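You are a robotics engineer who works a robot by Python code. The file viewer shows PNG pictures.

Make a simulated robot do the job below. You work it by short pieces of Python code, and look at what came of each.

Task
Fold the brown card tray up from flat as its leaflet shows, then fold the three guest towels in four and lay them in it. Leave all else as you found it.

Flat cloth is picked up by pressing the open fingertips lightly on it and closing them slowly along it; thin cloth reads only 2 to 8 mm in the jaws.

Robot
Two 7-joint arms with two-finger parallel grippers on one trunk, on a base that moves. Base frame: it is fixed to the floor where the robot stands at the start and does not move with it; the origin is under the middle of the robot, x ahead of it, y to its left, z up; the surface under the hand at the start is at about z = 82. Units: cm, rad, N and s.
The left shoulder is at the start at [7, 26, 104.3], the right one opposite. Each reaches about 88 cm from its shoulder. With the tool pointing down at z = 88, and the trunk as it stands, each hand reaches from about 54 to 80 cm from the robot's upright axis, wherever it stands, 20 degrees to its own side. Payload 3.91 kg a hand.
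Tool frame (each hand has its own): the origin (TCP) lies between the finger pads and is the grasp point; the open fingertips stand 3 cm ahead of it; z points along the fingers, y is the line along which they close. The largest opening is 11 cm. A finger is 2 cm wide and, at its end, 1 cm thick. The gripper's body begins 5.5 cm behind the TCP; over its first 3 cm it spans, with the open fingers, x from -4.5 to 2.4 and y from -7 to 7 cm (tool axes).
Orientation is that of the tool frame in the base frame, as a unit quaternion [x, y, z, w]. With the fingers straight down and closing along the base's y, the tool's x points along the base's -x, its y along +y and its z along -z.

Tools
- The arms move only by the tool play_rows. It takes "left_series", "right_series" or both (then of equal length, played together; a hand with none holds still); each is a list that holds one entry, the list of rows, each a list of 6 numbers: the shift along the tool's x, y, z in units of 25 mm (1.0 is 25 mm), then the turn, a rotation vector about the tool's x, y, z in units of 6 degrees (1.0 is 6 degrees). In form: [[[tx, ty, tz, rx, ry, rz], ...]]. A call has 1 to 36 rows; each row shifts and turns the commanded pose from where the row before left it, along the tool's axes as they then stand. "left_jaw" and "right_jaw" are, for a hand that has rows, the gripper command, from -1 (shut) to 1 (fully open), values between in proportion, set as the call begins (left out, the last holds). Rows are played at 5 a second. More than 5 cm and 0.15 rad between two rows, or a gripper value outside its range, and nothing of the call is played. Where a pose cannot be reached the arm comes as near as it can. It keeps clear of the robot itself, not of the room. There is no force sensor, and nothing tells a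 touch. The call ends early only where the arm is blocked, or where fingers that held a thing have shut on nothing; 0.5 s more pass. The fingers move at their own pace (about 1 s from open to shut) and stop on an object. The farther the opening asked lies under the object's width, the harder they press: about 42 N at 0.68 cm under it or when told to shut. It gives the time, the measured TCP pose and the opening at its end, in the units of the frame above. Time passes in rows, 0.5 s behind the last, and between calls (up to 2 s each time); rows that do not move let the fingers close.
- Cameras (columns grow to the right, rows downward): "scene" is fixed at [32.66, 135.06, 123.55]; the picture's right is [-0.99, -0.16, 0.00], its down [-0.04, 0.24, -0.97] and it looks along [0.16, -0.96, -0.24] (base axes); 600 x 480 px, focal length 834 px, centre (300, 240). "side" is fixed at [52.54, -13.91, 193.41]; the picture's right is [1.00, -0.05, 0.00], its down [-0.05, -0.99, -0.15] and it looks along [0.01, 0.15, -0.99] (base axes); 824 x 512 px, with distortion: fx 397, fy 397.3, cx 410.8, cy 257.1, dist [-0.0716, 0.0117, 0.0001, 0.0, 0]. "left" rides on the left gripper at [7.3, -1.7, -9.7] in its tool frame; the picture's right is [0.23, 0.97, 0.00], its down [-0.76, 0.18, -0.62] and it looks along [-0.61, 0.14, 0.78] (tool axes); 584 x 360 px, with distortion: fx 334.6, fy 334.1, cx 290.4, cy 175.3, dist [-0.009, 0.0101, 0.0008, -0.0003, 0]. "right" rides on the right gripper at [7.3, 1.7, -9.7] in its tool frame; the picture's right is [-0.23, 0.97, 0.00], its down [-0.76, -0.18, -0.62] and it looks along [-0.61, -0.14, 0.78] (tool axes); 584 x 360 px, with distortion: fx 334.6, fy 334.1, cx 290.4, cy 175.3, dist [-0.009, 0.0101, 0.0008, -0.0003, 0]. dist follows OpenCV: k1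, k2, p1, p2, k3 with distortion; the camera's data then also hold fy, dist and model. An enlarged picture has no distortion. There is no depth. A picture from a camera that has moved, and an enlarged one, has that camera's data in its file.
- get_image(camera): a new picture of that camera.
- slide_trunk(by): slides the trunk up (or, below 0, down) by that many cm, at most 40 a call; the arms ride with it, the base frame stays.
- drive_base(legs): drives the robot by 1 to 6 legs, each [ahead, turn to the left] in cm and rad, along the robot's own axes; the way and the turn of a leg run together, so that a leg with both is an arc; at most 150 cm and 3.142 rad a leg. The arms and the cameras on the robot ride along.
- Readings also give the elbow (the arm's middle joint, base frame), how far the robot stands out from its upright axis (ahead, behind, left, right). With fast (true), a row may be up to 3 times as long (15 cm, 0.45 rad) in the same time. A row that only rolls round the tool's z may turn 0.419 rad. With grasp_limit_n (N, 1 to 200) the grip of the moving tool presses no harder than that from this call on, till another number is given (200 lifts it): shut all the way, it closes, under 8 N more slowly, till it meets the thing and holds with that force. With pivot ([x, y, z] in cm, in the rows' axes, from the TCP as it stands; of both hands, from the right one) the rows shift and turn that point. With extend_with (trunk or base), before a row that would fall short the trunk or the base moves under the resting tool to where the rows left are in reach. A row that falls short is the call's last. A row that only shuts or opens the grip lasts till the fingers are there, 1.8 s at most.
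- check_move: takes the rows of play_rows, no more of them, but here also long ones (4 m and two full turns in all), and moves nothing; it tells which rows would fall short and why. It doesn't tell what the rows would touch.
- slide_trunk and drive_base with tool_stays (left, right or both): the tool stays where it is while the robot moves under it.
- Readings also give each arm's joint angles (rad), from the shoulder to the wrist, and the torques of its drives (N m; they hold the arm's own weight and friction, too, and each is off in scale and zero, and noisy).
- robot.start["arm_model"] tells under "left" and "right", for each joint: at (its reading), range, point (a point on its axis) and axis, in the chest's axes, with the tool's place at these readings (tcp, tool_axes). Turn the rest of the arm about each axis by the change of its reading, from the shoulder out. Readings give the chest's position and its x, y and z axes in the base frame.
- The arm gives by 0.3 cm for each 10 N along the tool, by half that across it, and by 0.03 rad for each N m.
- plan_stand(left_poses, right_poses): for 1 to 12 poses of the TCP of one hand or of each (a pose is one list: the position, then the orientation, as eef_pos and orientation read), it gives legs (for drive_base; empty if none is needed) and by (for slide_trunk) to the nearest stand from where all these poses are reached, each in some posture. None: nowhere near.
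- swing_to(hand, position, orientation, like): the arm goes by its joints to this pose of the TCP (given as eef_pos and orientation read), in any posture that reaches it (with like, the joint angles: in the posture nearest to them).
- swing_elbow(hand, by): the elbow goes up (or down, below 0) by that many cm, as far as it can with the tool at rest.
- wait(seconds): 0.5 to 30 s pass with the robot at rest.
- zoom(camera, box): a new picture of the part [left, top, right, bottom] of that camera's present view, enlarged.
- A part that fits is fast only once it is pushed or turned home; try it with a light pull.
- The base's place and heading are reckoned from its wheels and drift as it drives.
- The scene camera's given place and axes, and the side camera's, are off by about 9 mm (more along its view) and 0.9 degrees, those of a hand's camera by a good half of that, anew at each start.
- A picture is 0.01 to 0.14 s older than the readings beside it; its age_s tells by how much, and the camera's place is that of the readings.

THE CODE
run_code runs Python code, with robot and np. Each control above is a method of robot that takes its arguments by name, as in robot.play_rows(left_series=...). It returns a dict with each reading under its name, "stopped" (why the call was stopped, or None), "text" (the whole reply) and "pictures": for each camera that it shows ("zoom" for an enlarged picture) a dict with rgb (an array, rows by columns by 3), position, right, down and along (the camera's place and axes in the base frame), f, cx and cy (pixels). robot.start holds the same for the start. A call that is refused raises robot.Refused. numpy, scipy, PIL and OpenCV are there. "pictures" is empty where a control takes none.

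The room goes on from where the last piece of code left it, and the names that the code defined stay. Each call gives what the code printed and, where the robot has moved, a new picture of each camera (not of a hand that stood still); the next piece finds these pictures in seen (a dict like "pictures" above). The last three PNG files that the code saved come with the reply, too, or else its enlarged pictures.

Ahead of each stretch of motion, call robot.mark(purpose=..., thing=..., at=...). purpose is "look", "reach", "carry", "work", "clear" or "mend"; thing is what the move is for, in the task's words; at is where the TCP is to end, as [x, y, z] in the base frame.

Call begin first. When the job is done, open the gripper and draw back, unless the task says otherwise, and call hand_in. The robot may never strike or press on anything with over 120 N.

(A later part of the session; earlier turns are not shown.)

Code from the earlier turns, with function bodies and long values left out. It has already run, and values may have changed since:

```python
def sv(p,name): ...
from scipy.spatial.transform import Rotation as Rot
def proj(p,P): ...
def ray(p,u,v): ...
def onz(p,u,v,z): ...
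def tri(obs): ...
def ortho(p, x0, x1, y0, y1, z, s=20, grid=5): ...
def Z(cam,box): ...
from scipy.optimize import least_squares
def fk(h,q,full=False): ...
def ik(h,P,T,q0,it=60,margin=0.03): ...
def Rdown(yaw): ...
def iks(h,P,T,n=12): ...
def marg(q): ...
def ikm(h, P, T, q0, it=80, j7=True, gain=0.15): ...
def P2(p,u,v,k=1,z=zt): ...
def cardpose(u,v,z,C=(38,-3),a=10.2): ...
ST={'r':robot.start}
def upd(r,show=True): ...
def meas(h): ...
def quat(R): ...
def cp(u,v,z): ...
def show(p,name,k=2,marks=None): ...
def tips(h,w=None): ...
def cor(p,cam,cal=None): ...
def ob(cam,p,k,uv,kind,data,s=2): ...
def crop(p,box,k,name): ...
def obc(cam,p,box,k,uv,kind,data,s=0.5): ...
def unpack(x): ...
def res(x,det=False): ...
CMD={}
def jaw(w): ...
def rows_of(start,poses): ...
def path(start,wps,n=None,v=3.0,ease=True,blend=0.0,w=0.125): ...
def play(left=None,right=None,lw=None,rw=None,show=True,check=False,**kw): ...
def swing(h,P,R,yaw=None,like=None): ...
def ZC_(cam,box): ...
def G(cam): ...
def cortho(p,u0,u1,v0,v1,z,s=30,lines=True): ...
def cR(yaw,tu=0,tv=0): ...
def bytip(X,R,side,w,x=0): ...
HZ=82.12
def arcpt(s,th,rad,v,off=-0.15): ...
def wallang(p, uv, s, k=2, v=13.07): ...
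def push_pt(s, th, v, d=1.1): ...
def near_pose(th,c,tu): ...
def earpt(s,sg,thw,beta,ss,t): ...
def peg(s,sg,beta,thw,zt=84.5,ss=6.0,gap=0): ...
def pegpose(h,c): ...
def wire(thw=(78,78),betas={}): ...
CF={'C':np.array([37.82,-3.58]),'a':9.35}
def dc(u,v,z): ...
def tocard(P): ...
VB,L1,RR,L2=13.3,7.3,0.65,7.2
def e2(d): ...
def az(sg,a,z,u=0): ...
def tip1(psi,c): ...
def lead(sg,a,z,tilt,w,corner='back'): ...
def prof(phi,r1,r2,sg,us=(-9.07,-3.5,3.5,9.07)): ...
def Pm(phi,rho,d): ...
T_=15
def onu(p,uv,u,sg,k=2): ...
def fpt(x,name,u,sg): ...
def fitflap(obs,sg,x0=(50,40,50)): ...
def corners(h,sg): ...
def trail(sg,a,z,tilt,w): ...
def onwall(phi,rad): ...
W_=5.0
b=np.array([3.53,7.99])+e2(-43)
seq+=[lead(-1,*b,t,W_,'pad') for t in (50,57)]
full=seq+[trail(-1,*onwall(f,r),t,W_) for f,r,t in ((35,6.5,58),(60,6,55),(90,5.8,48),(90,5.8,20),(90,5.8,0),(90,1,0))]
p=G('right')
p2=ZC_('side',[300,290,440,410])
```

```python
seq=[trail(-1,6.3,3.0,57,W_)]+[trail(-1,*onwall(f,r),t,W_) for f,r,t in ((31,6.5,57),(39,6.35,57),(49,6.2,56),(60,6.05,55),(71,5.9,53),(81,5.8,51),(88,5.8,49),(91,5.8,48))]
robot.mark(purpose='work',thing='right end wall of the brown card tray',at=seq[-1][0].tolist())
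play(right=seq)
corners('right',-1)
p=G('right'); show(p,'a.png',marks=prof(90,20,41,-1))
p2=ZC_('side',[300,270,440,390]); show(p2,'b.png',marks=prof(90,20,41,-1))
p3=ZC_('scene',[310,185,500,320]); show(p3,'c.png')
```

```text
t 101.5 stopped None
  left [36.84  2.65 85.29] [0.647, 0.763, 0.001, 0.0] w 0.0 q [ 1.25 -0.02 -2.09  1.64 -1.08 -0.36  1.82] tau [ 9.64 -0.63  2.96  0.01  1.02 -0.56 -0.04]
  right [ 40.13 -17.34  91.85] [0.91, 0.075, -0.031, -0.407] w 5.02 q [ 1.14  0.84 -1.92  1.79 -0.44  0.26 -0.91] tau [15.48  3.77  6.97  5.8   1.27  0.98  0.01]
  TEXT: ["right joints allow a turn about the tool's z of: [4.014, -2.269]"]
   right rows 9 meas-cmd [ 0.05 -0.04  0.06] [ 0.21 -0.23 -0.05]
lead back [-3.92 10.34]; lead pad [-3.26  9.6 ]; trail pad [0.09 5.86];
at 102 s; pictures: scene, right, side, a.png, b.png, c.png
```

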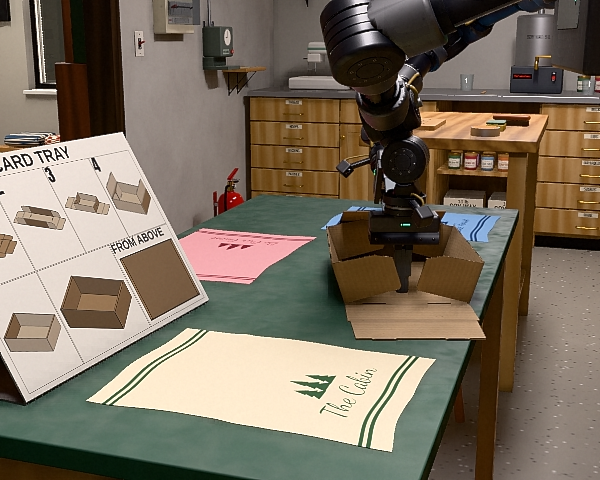

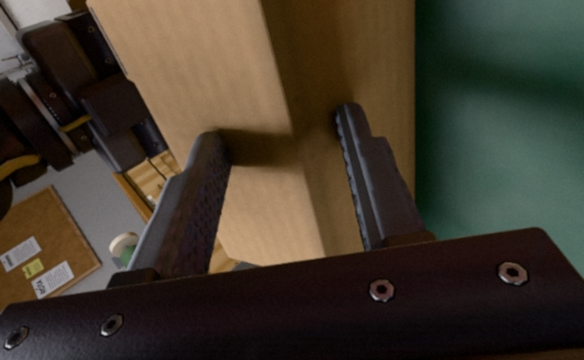

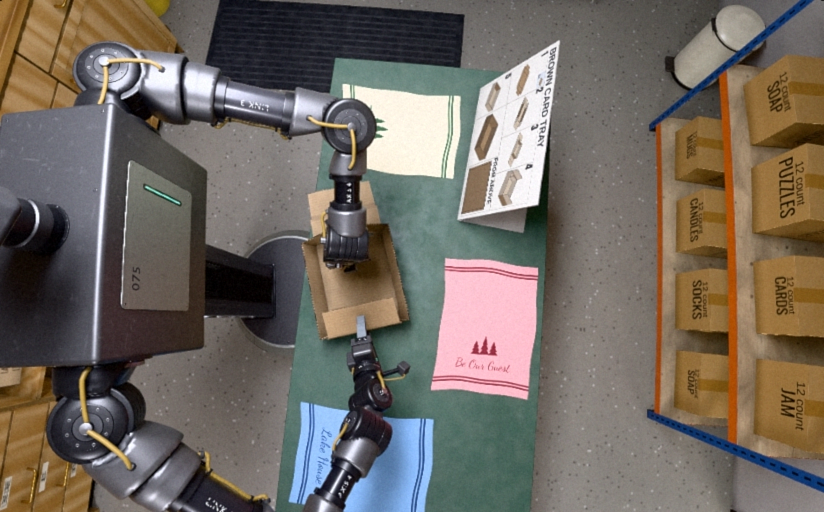

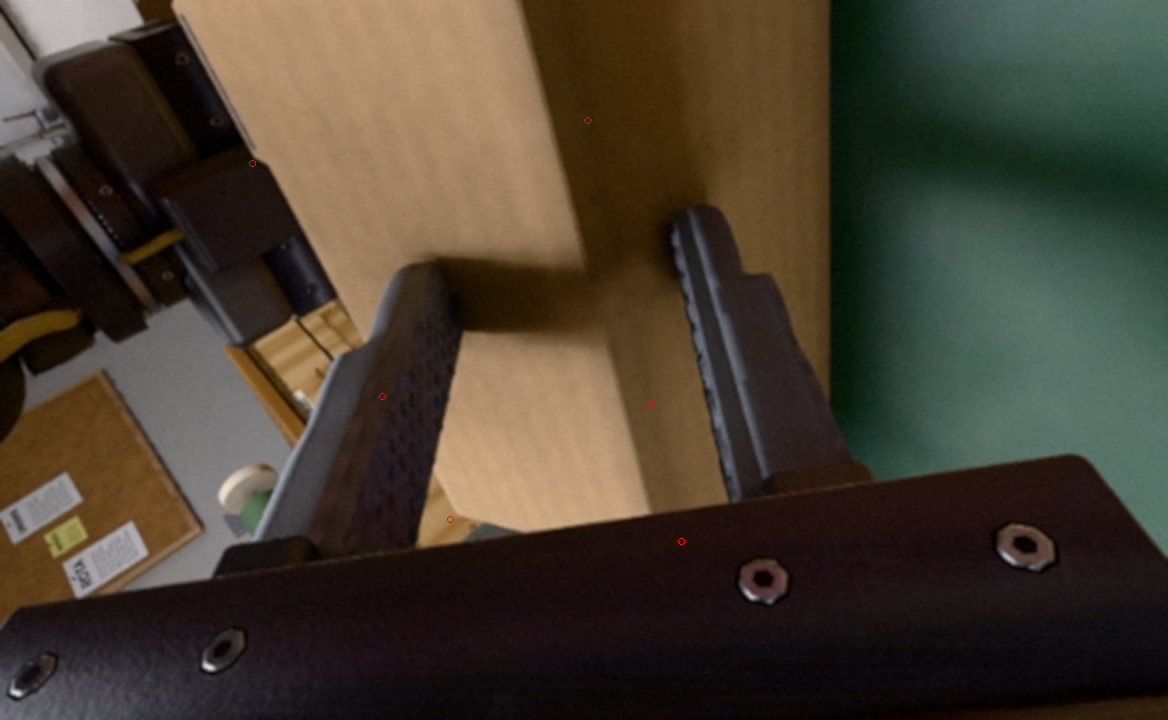

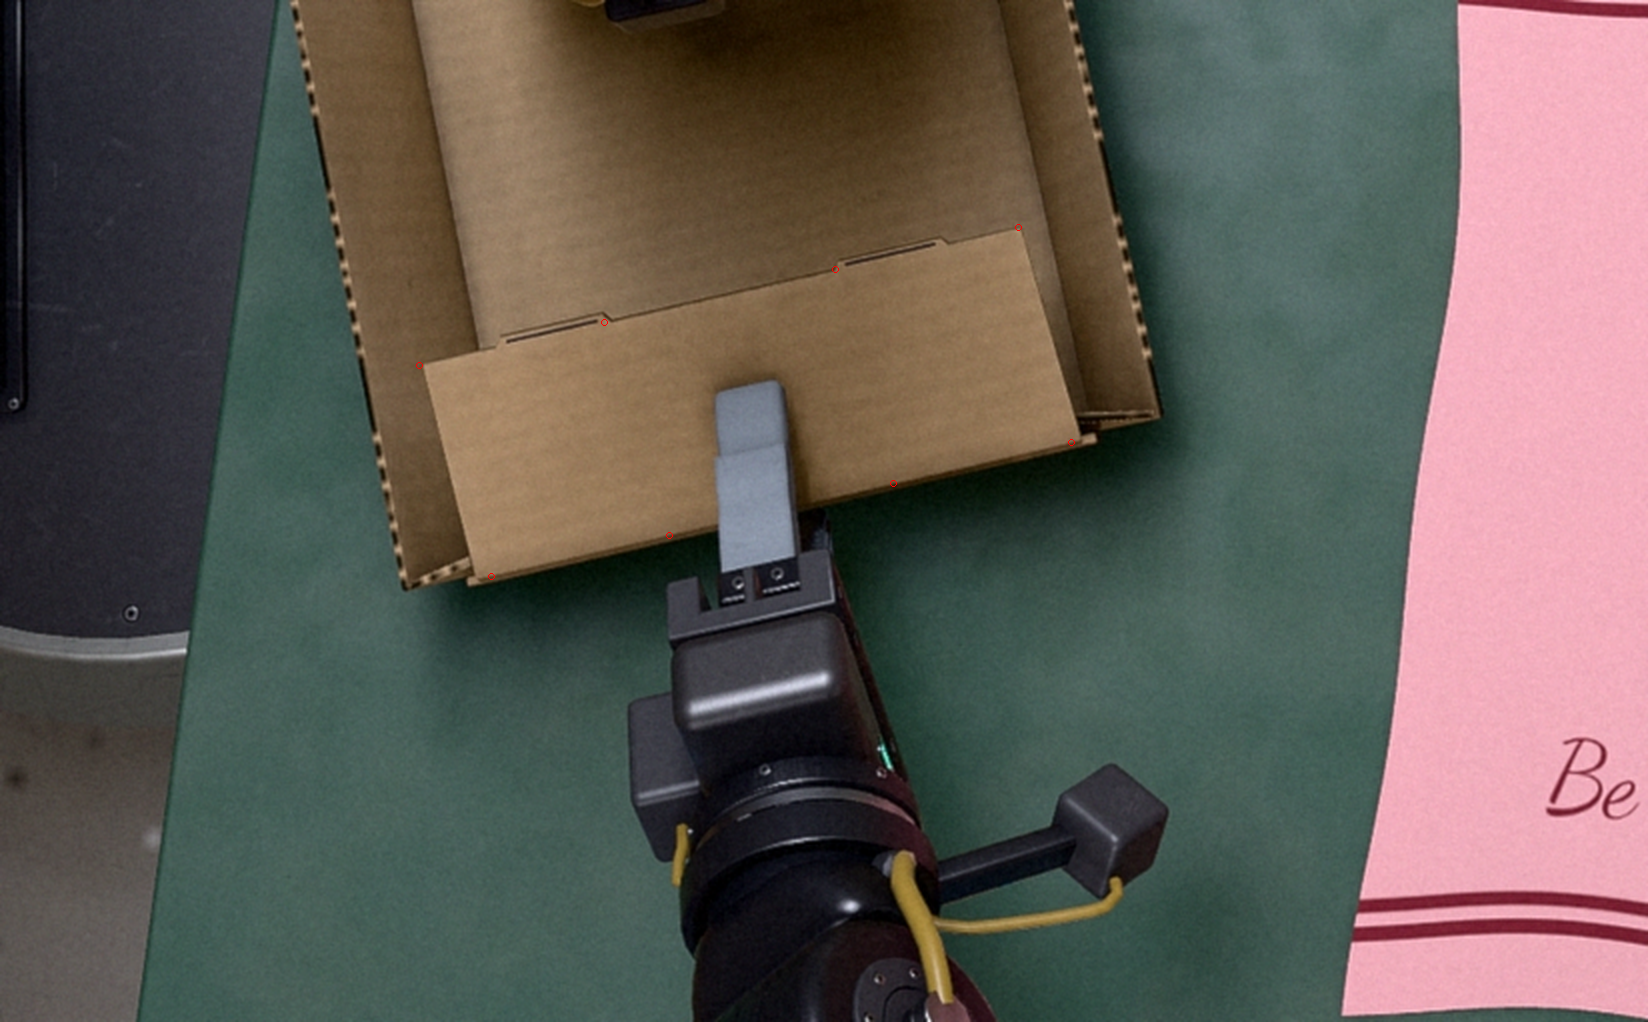

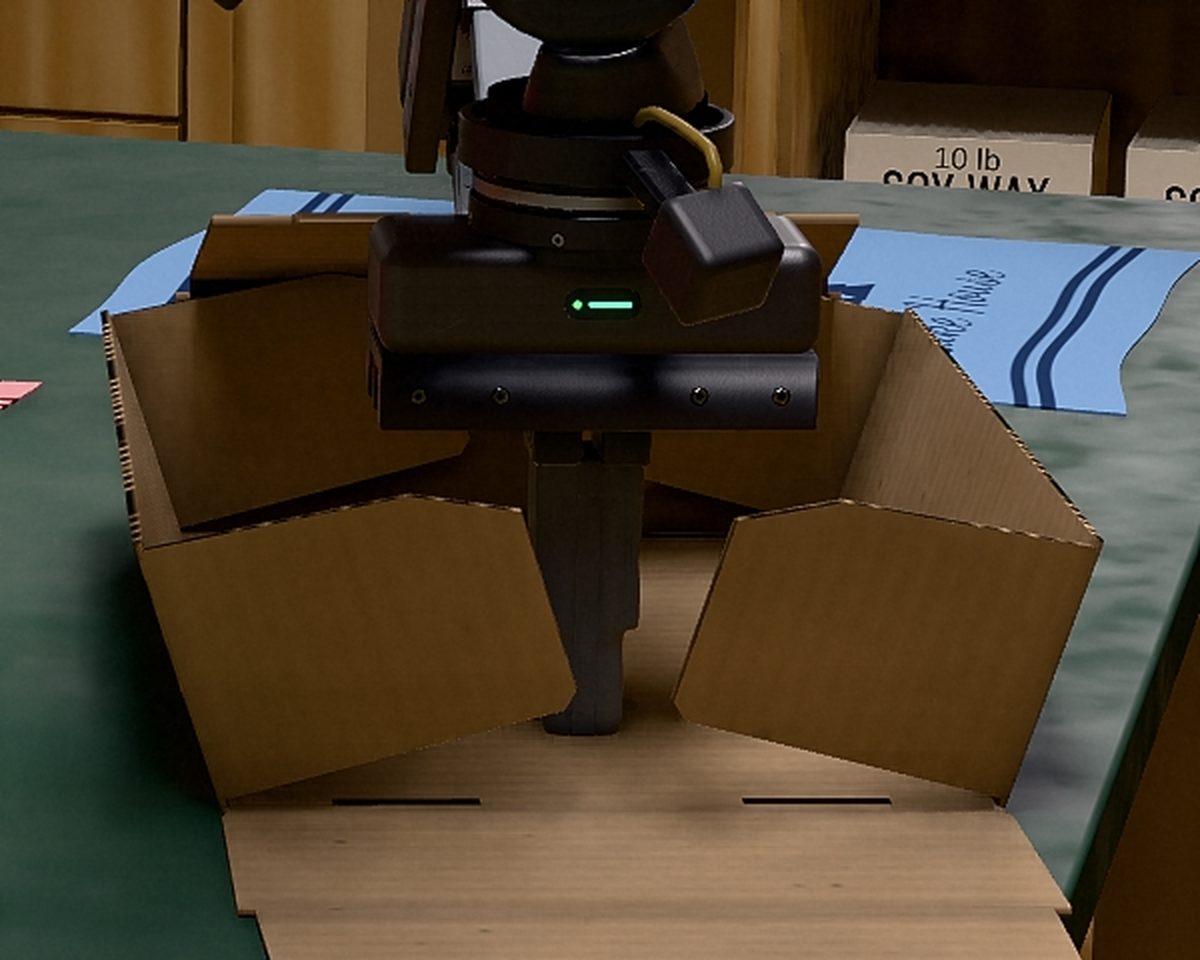

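```python
seq=[trail(-1,a,z,t,W_) for a,z,t in ((.3,5.8,45),(.5,5.8,39),(.55,5.8,32),(.55,5.8,25),(.55,5.7,18),(.5,5.6,13))]
robot.mark(purpose='work',thing='right inner wall of the brown card tray',at=seq[-1][0].tolist())
play(right=seq)
corners('right',-1)
p=G('right'); show(p,'a.png')
p2=ZC_('side',[300,270,440,390]); show(p2,'b.png')
p3=ZC_('scene',[310,185,500,320]); show(p3,'c.png')
```

```text
t 103.2 stopped None
  left [36.81  2.65 85.29] [0.647, 0.763, 0.005, 0.002] w 0.0 q [ 1.24 -0.02 -2.09  1.64 -1.08 -0.36  1.82] tau [ 8.4  -1.61  3.3   1.38  1.55  0.1   0.01]
  right [ 39.85 -15.79  92.6 ] [0.989, 0.082, -0.006, -0.126] w 4.93 q [ 1.36  0.55 -2.    1.97 -0.88 -0.27 -0.44] tau [ 6.91 -3.08  1.19  2.1   1.19 -0.84  0.04]
  TEXT: ["right joints allow a turn about the tool's z of: [3.491, -2.618]"]
   right rows 6 meas-cmd [ 0.07 -0.33  1.39] [ 1.54 -0.26  0.07]
lead back [-5.03  8.44]; lead pad [-4.06  8.19]; trail pad [0.71 6.96];
at 103 s; pictures: scene, right, side, a.png, b.png, c.png
```

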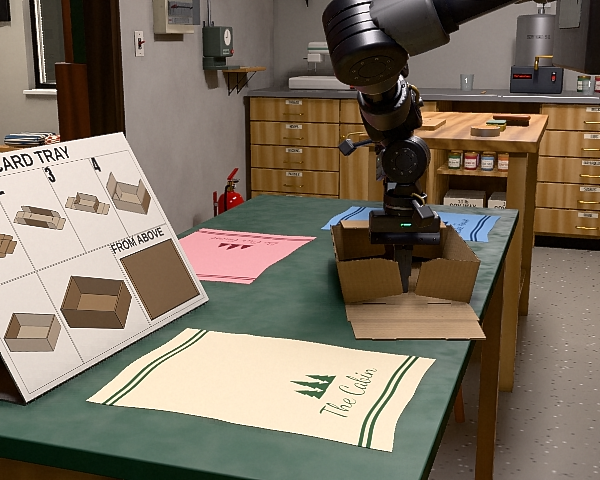

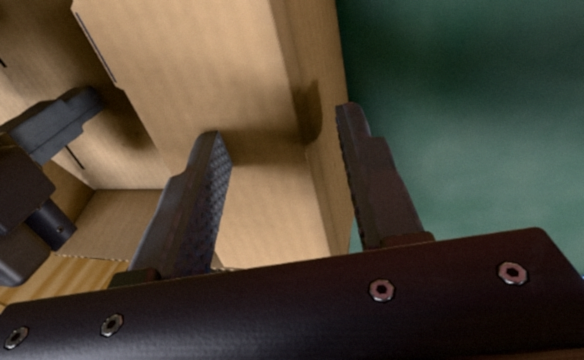

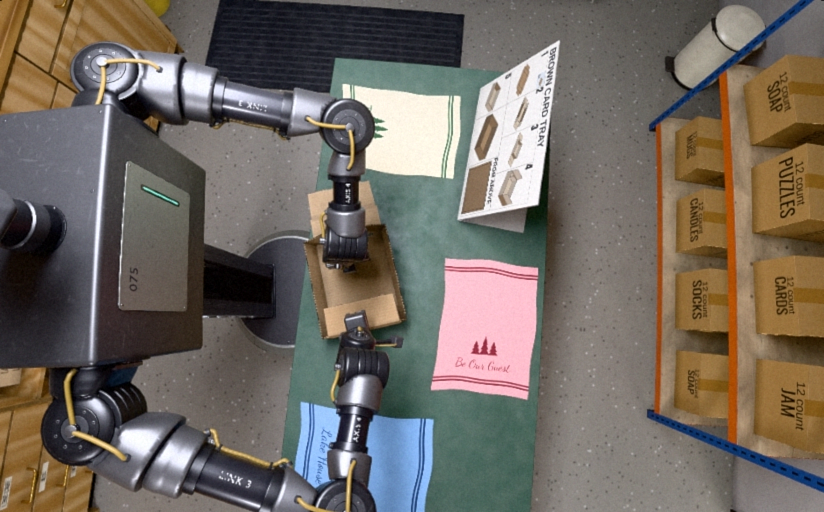

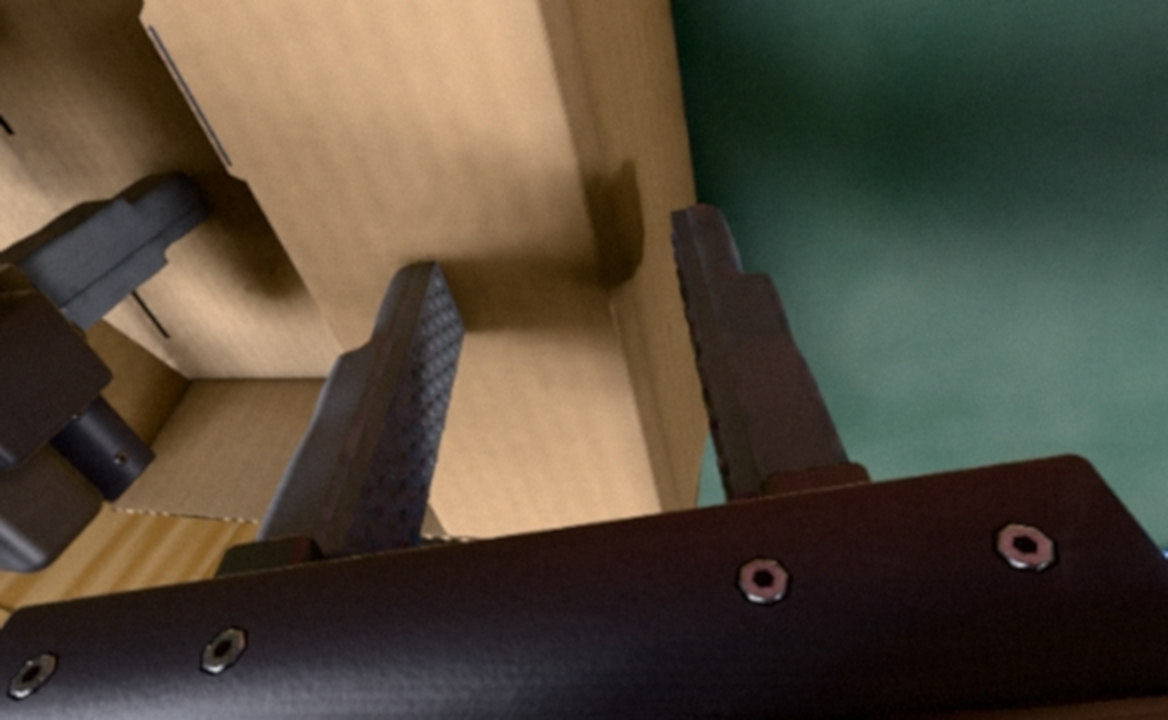

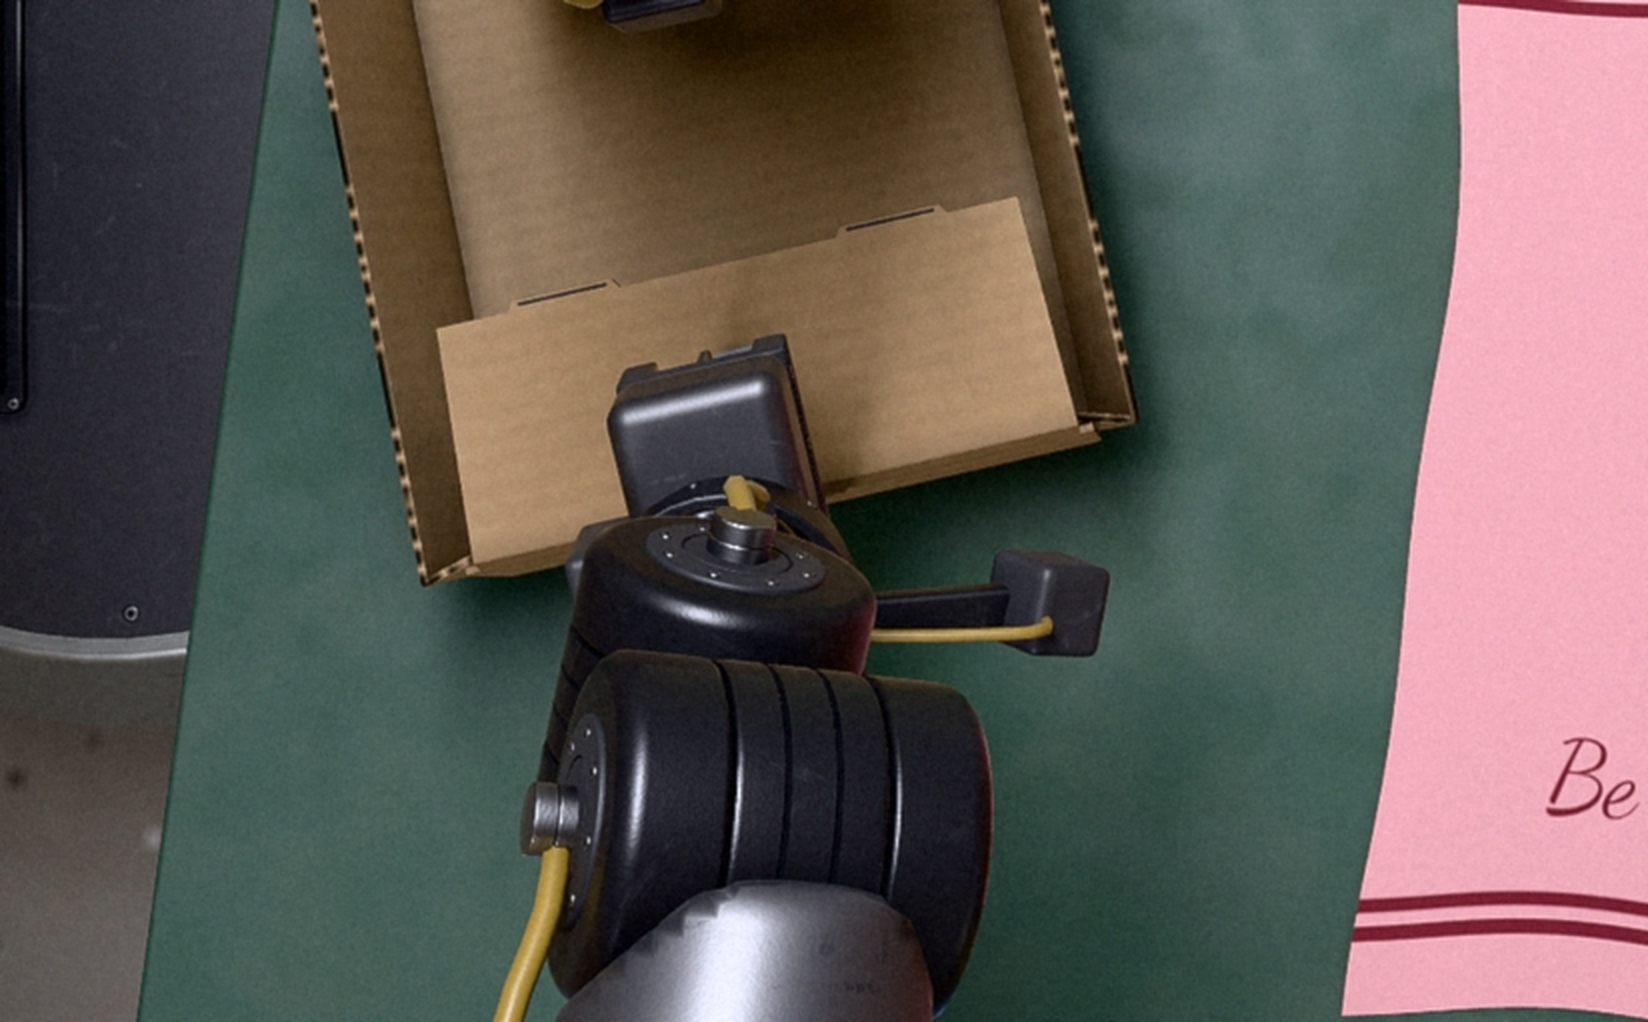

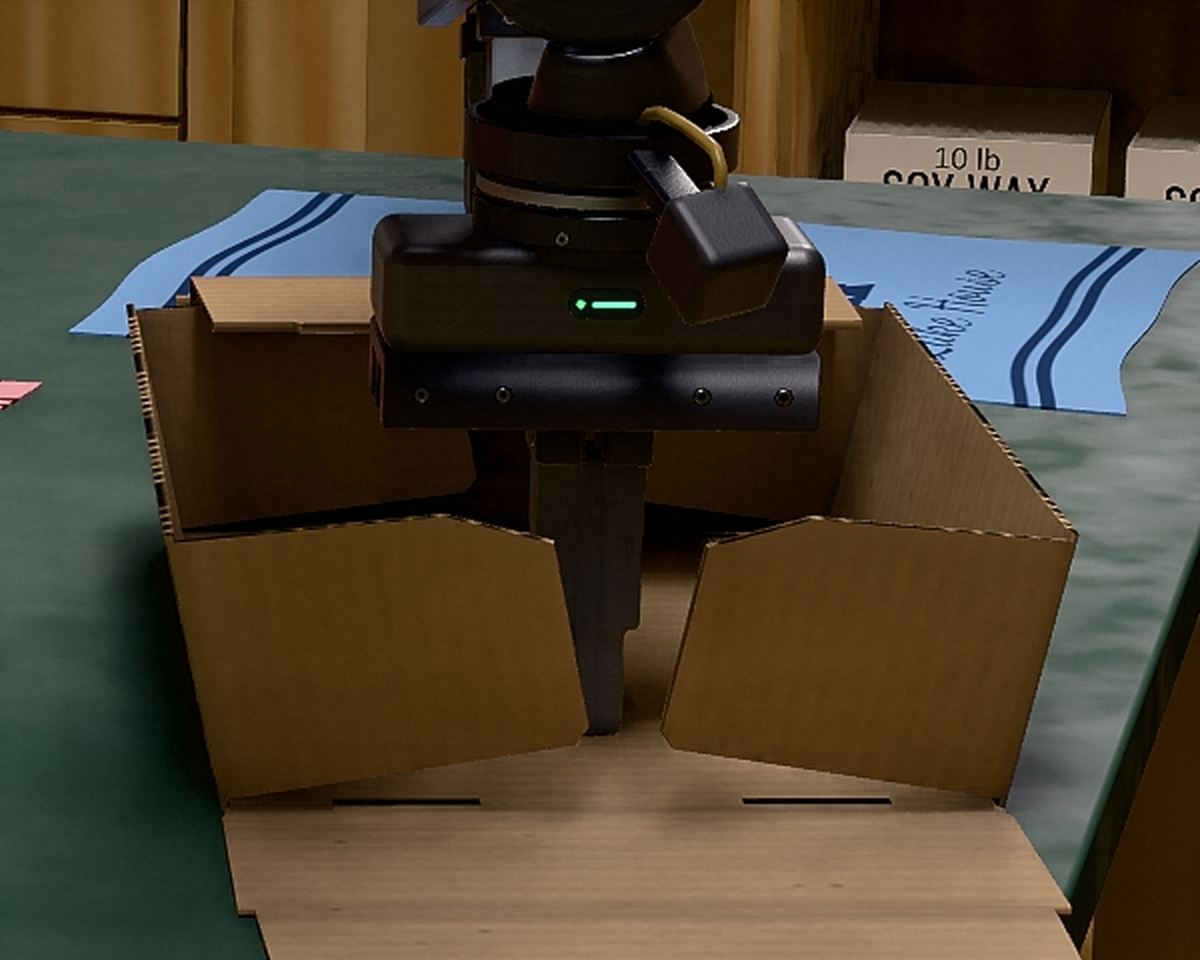

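```python
p2=ZC_('side',[385,310,415,335]); show(p2,'a.png',k=1)
p3=ZC_('scene',[320,215,380,275]); show(p3,'b.png')
p4=ZC_('scene',[410,215,480,275]); show(p4,'c.png')
```

```text
at 103 s; pictures: a.png, b.png, c.png
```

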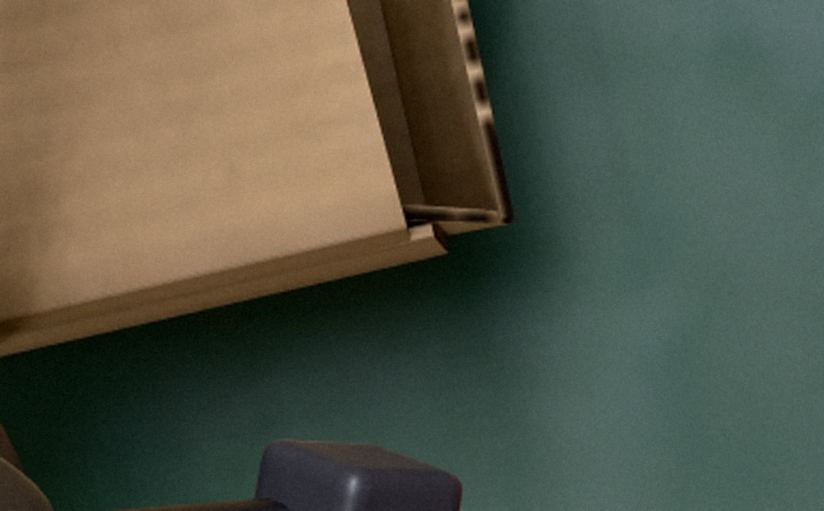

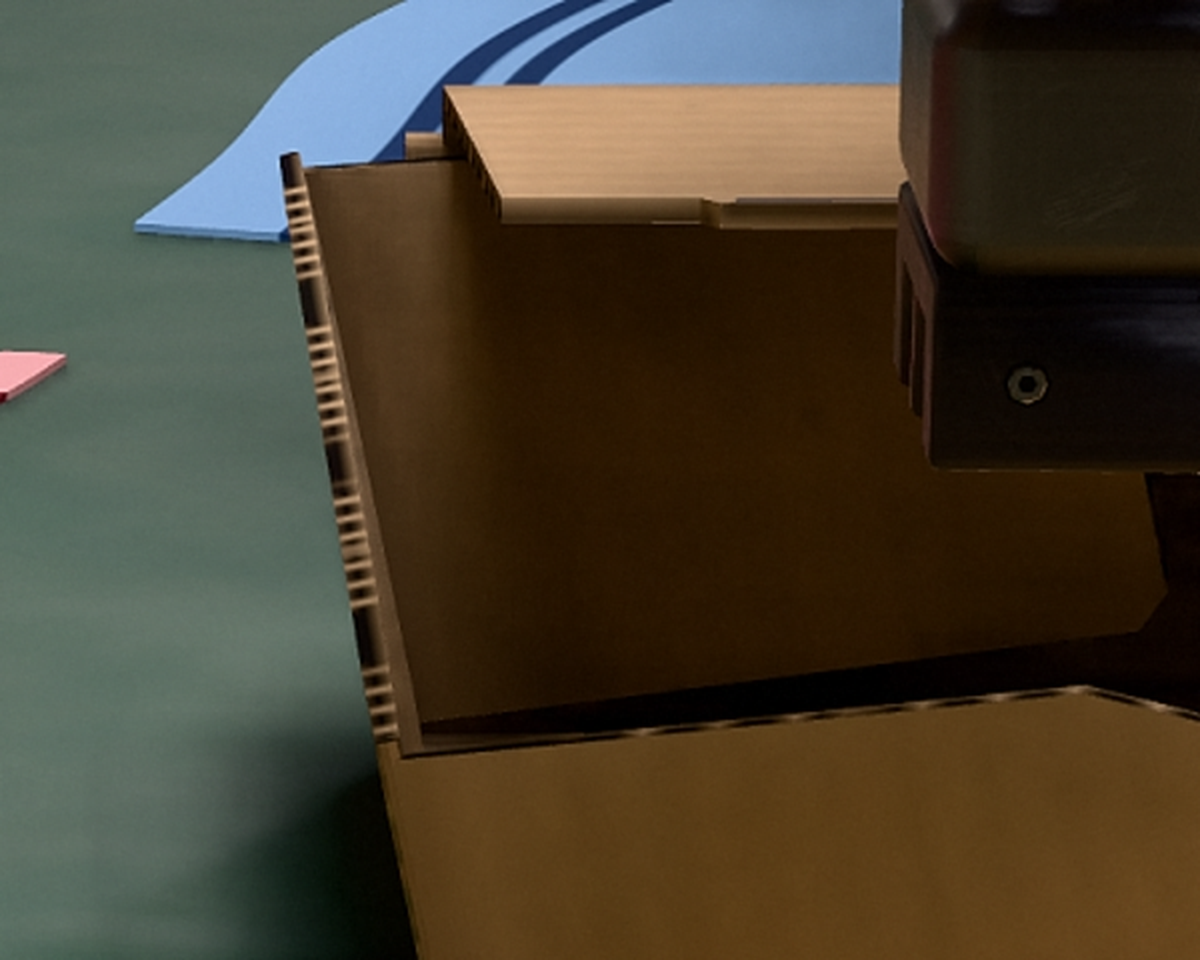

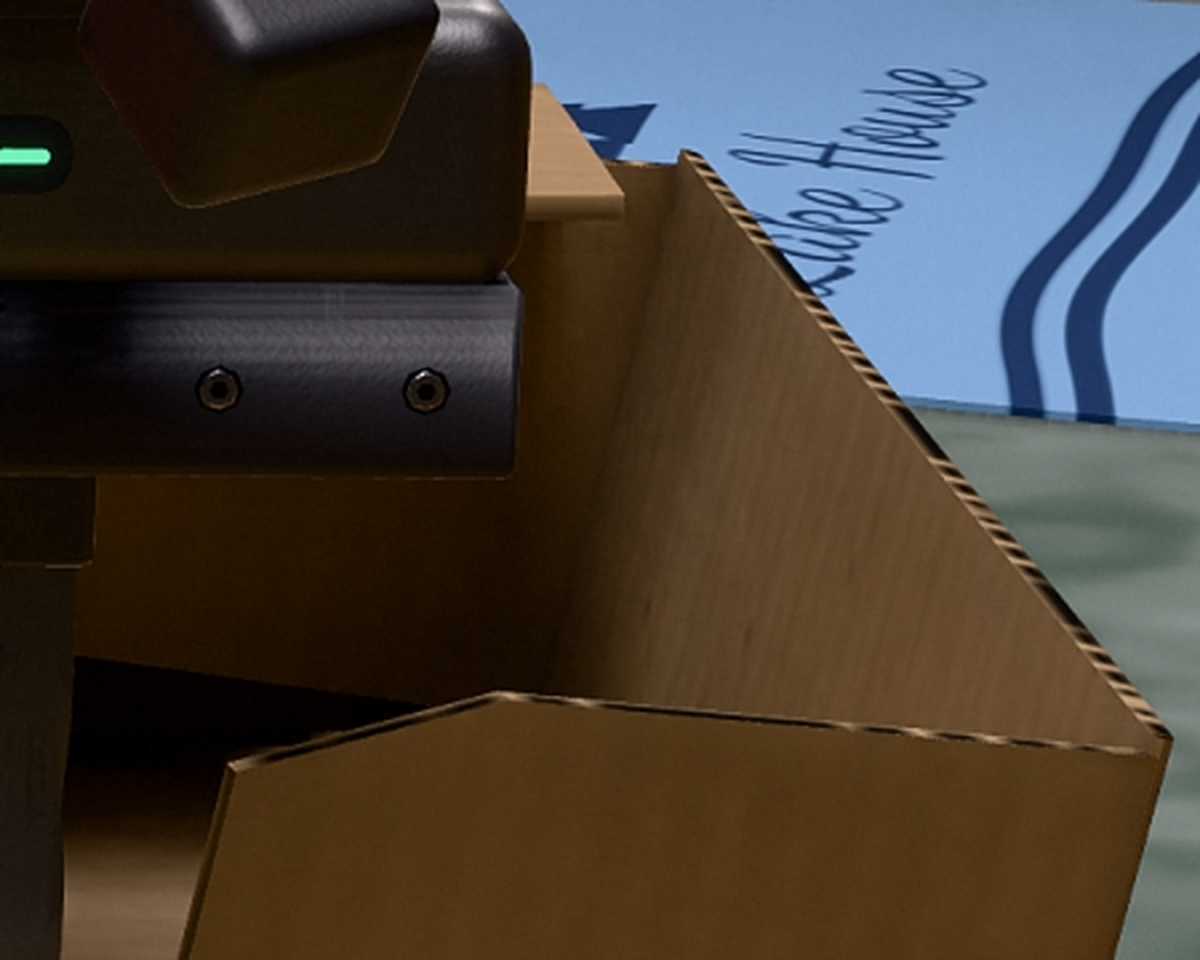

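```python
Rp=[trail(-1,.5,z,13,W_) for z in (6.0,6.4,6.55)]
Rl0=cR(270)
robot.mark(purpose='mend',thing='long walls and ears of the brown card tray',at=cp(0,13.8,92.9).tolist())
p1=(CMD['left'][0]+[0,0,1.6],CMD['left'][1])
Lp=[p1]+path(p1,[(cp(0,8.5,93.6),Rl0),(cp(0,12.3,94.6),Rl0),(cp(0,13.8,93.5),Rl0)],v=2.6,blend=1.0)
for P,R in Lp: print(tocard(P))
play(left=Lp[:1],right=Rp,show=False)
play(left=Lp[1:],lw=11)
p=G('left'); show(p,'a.png',marks=wire((81,81),{(1,1):85,(-1,1):80}))
p3=ZC_('scene',[310,205,500,330]); show(p3,'c.png',marks=wire((81,81),{(1,1):85,(-1,1):80}))
```

```text
[ 0.    6.38 86.01]
[ 0.    6.56 86.65]
[ 0.    7.07 88.48]
[ 0.    7.64 90.54]
[ 0.    8.22 92.59]
[-0.    9.55 93.88]
[ 0.   11.61 94.39]
[ 0.   13.26 93.89]
[-0.  13.8 93.5]
   left rows 3 meas-cmd [-0.01  0.05 -0.01] [ 0.09 -0.07  0.14]
   right rows 3 meas-cmd [ 0.13 -0.07  0.34] [ 0.38 -0.12  0.1 ]
t 107.1 stopped None
  left [35.52 10.07 93.44] [0.646, 0.763, 0.0, 0.002] w 11.0 q [ 1.41  0.18 -2.04  2.05 -1.2  -0.37  2.  ] tau [14.82  0.24  6.63  2.47 -0.11 -0.14  0.01]
  right [ 39.91 -15.54  92.42] [0.99, 0.082, -0.008, -0.116] w 4.99 q [ 1.37  0.53 -2.    1.98 -0.9  -0.28 -0.41] tau [16.56  1.01  5.79  3.25  0.68 -0.5   0.09]
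  TEXT: ["left joints allow a turn about the tool's z of: [5.061, -1.047]"]
   left rows 8 meas-cmd [-0.06  0.03 -0.06] [-0.15 -0.17  0.14]
at 107 s; pictures: scene, left, side, a.png, c.png
```

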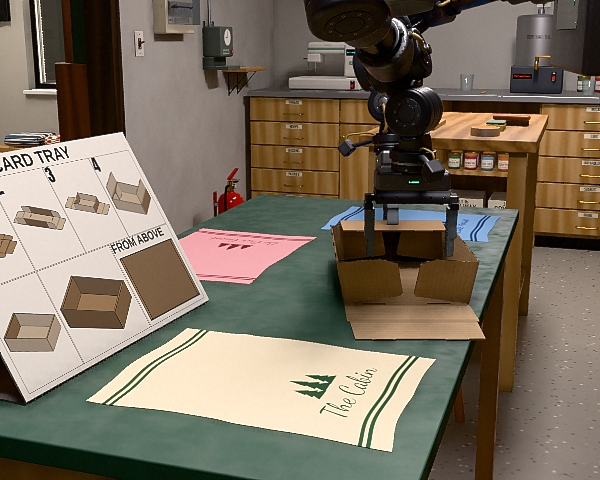

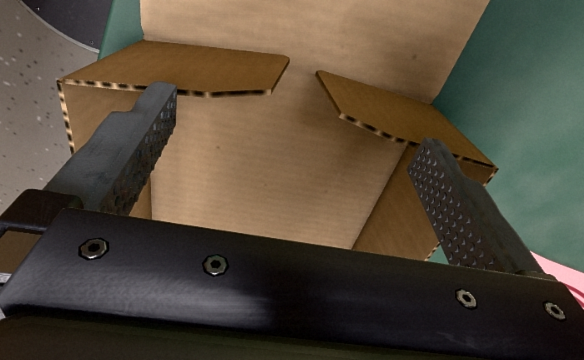

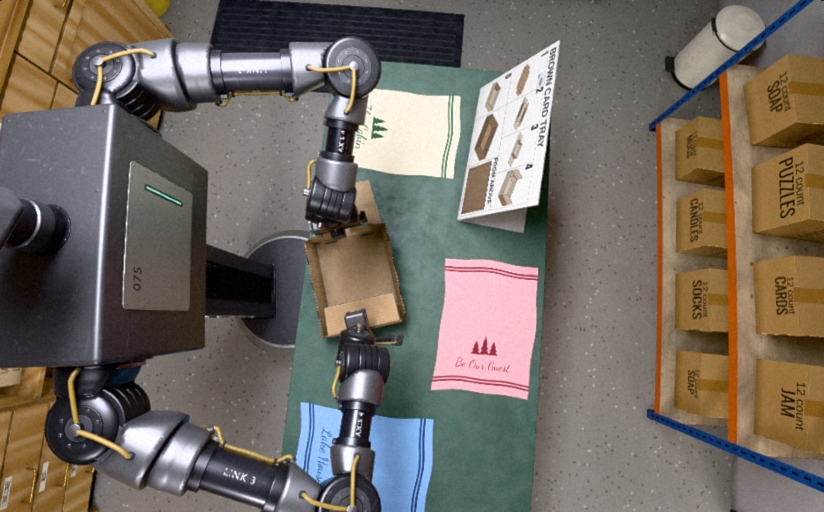

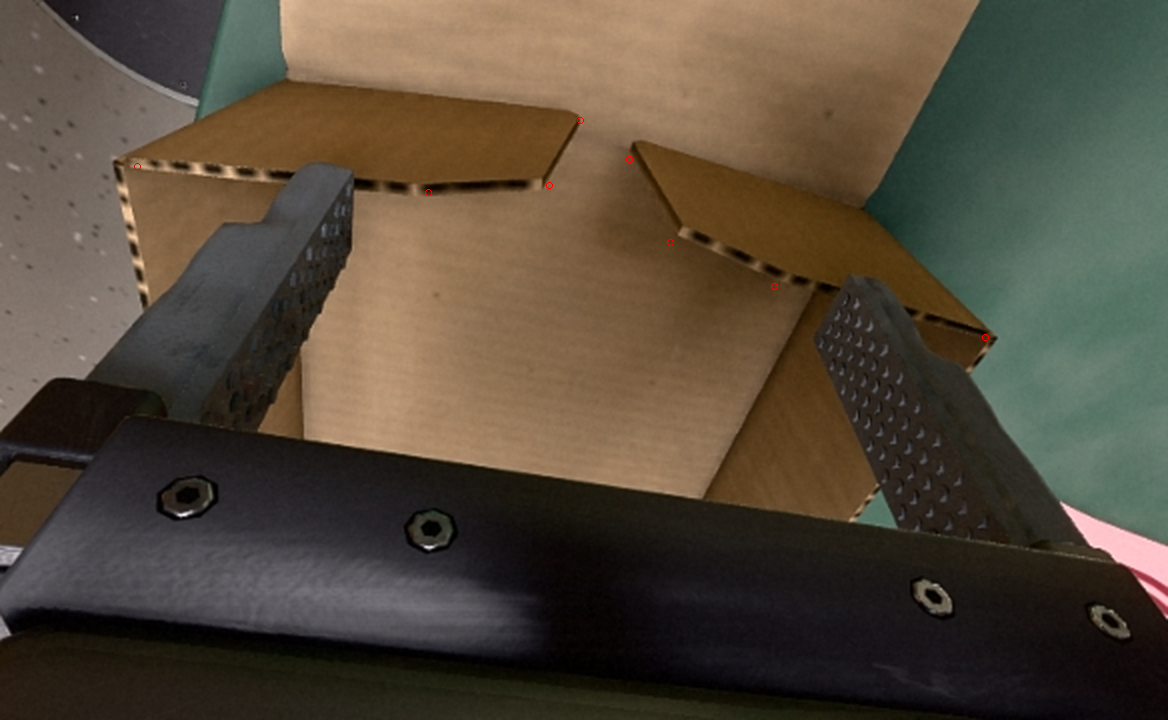

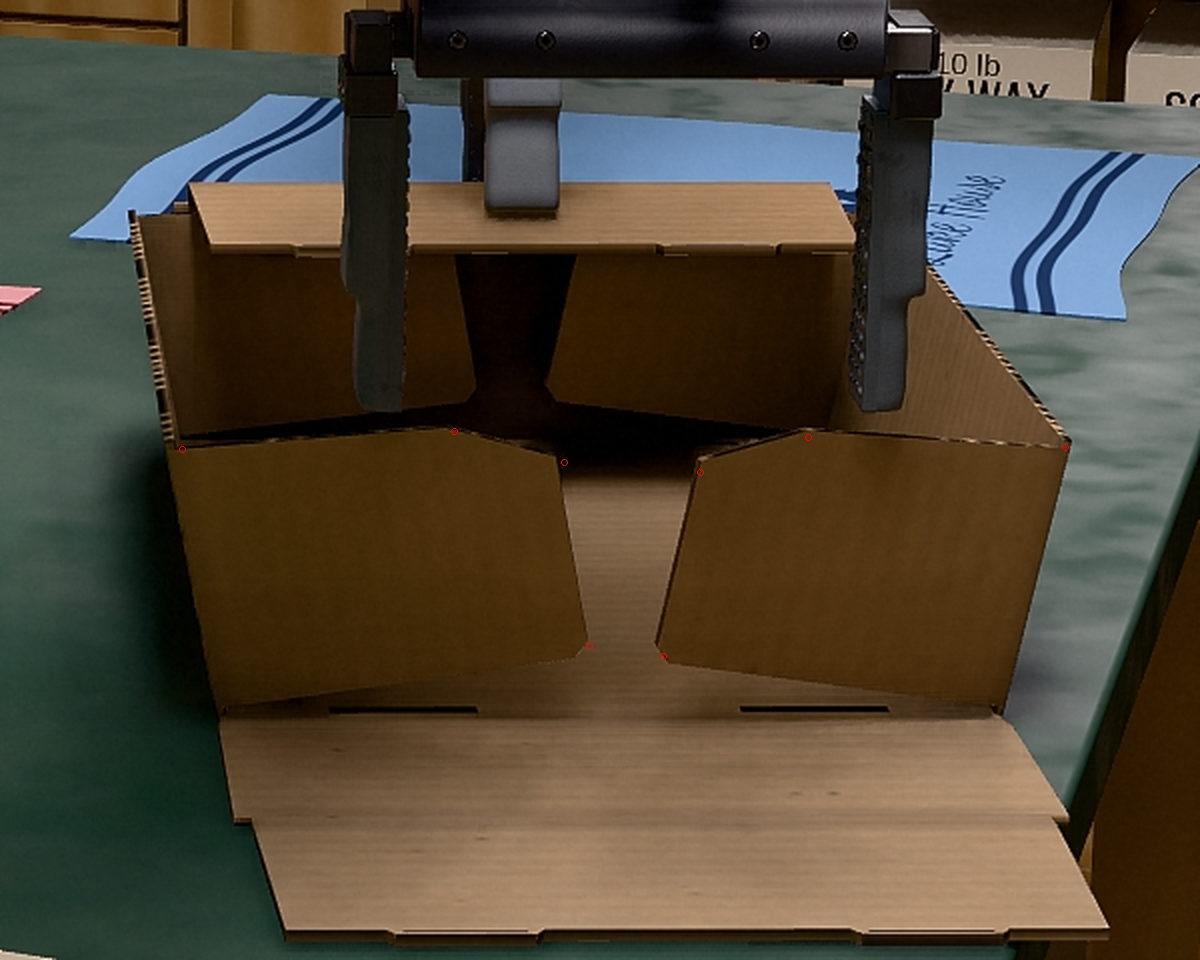

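```python
robot.mark(purpose='work',thing='long walls and ears of the brown card tray',at=cp(0,13.85,91.5).tolist())
play(left=[(cp(0,13.85,z),Rl0) for z in (93.0,92.5,92.2)],show=False)
play(left=[(cp(0,13.85,z),Rl0) for z in (91.75,91.5,91.45,91.45)],lw=7.2)
corners('right',-1)
p3=ZC_('scene',[310,205,500,330]); show(p3,'c.png',marks=wire((90,90),{(1,1):83,(-1,1):80}))
p2=ZC_('side',[300,270,440,390]); show(p2,'b.png')
```

```text
left rows 3 meas-cmd [-0.01  0.01  0.52] [-0.06 -0.25  0.06]
t 108.8 stopped None
  left [35.52 10.08 91.75] [0.648, 0.762, -0.001, 0.0] w 7.25 q [ 1.38  0.18 -2.06  2.   -1.16 -0.39  1.95] tau [12.37 -0.15  5.36  1.06  0.08 -0.46  0.  ]
  right [ 39.91 -15.42  92.2 ] [0.99, 0.081, -0.007, -0.115] w 4.99 q [ 1.36  0.53 -2.01  1.97 -0.9  -0.29 -0.41] tau [18.02  1.41  6.25  4.73  0.49  0.05  0.06]
  TEXT: ["left joints allow a turn about the tool's z of: [5.061, -1.047]"]
   left rows 4 meas-cmd [-0.05 -0.01  0.3 ] [-0.09  0.07 -0.11]
lead back [-5.37  7.96]; lead pad [-4.39  7.73]; trail pad [0.46 6.59];
at 109 s; pictures: scene, left, side, c.png, b.png
```

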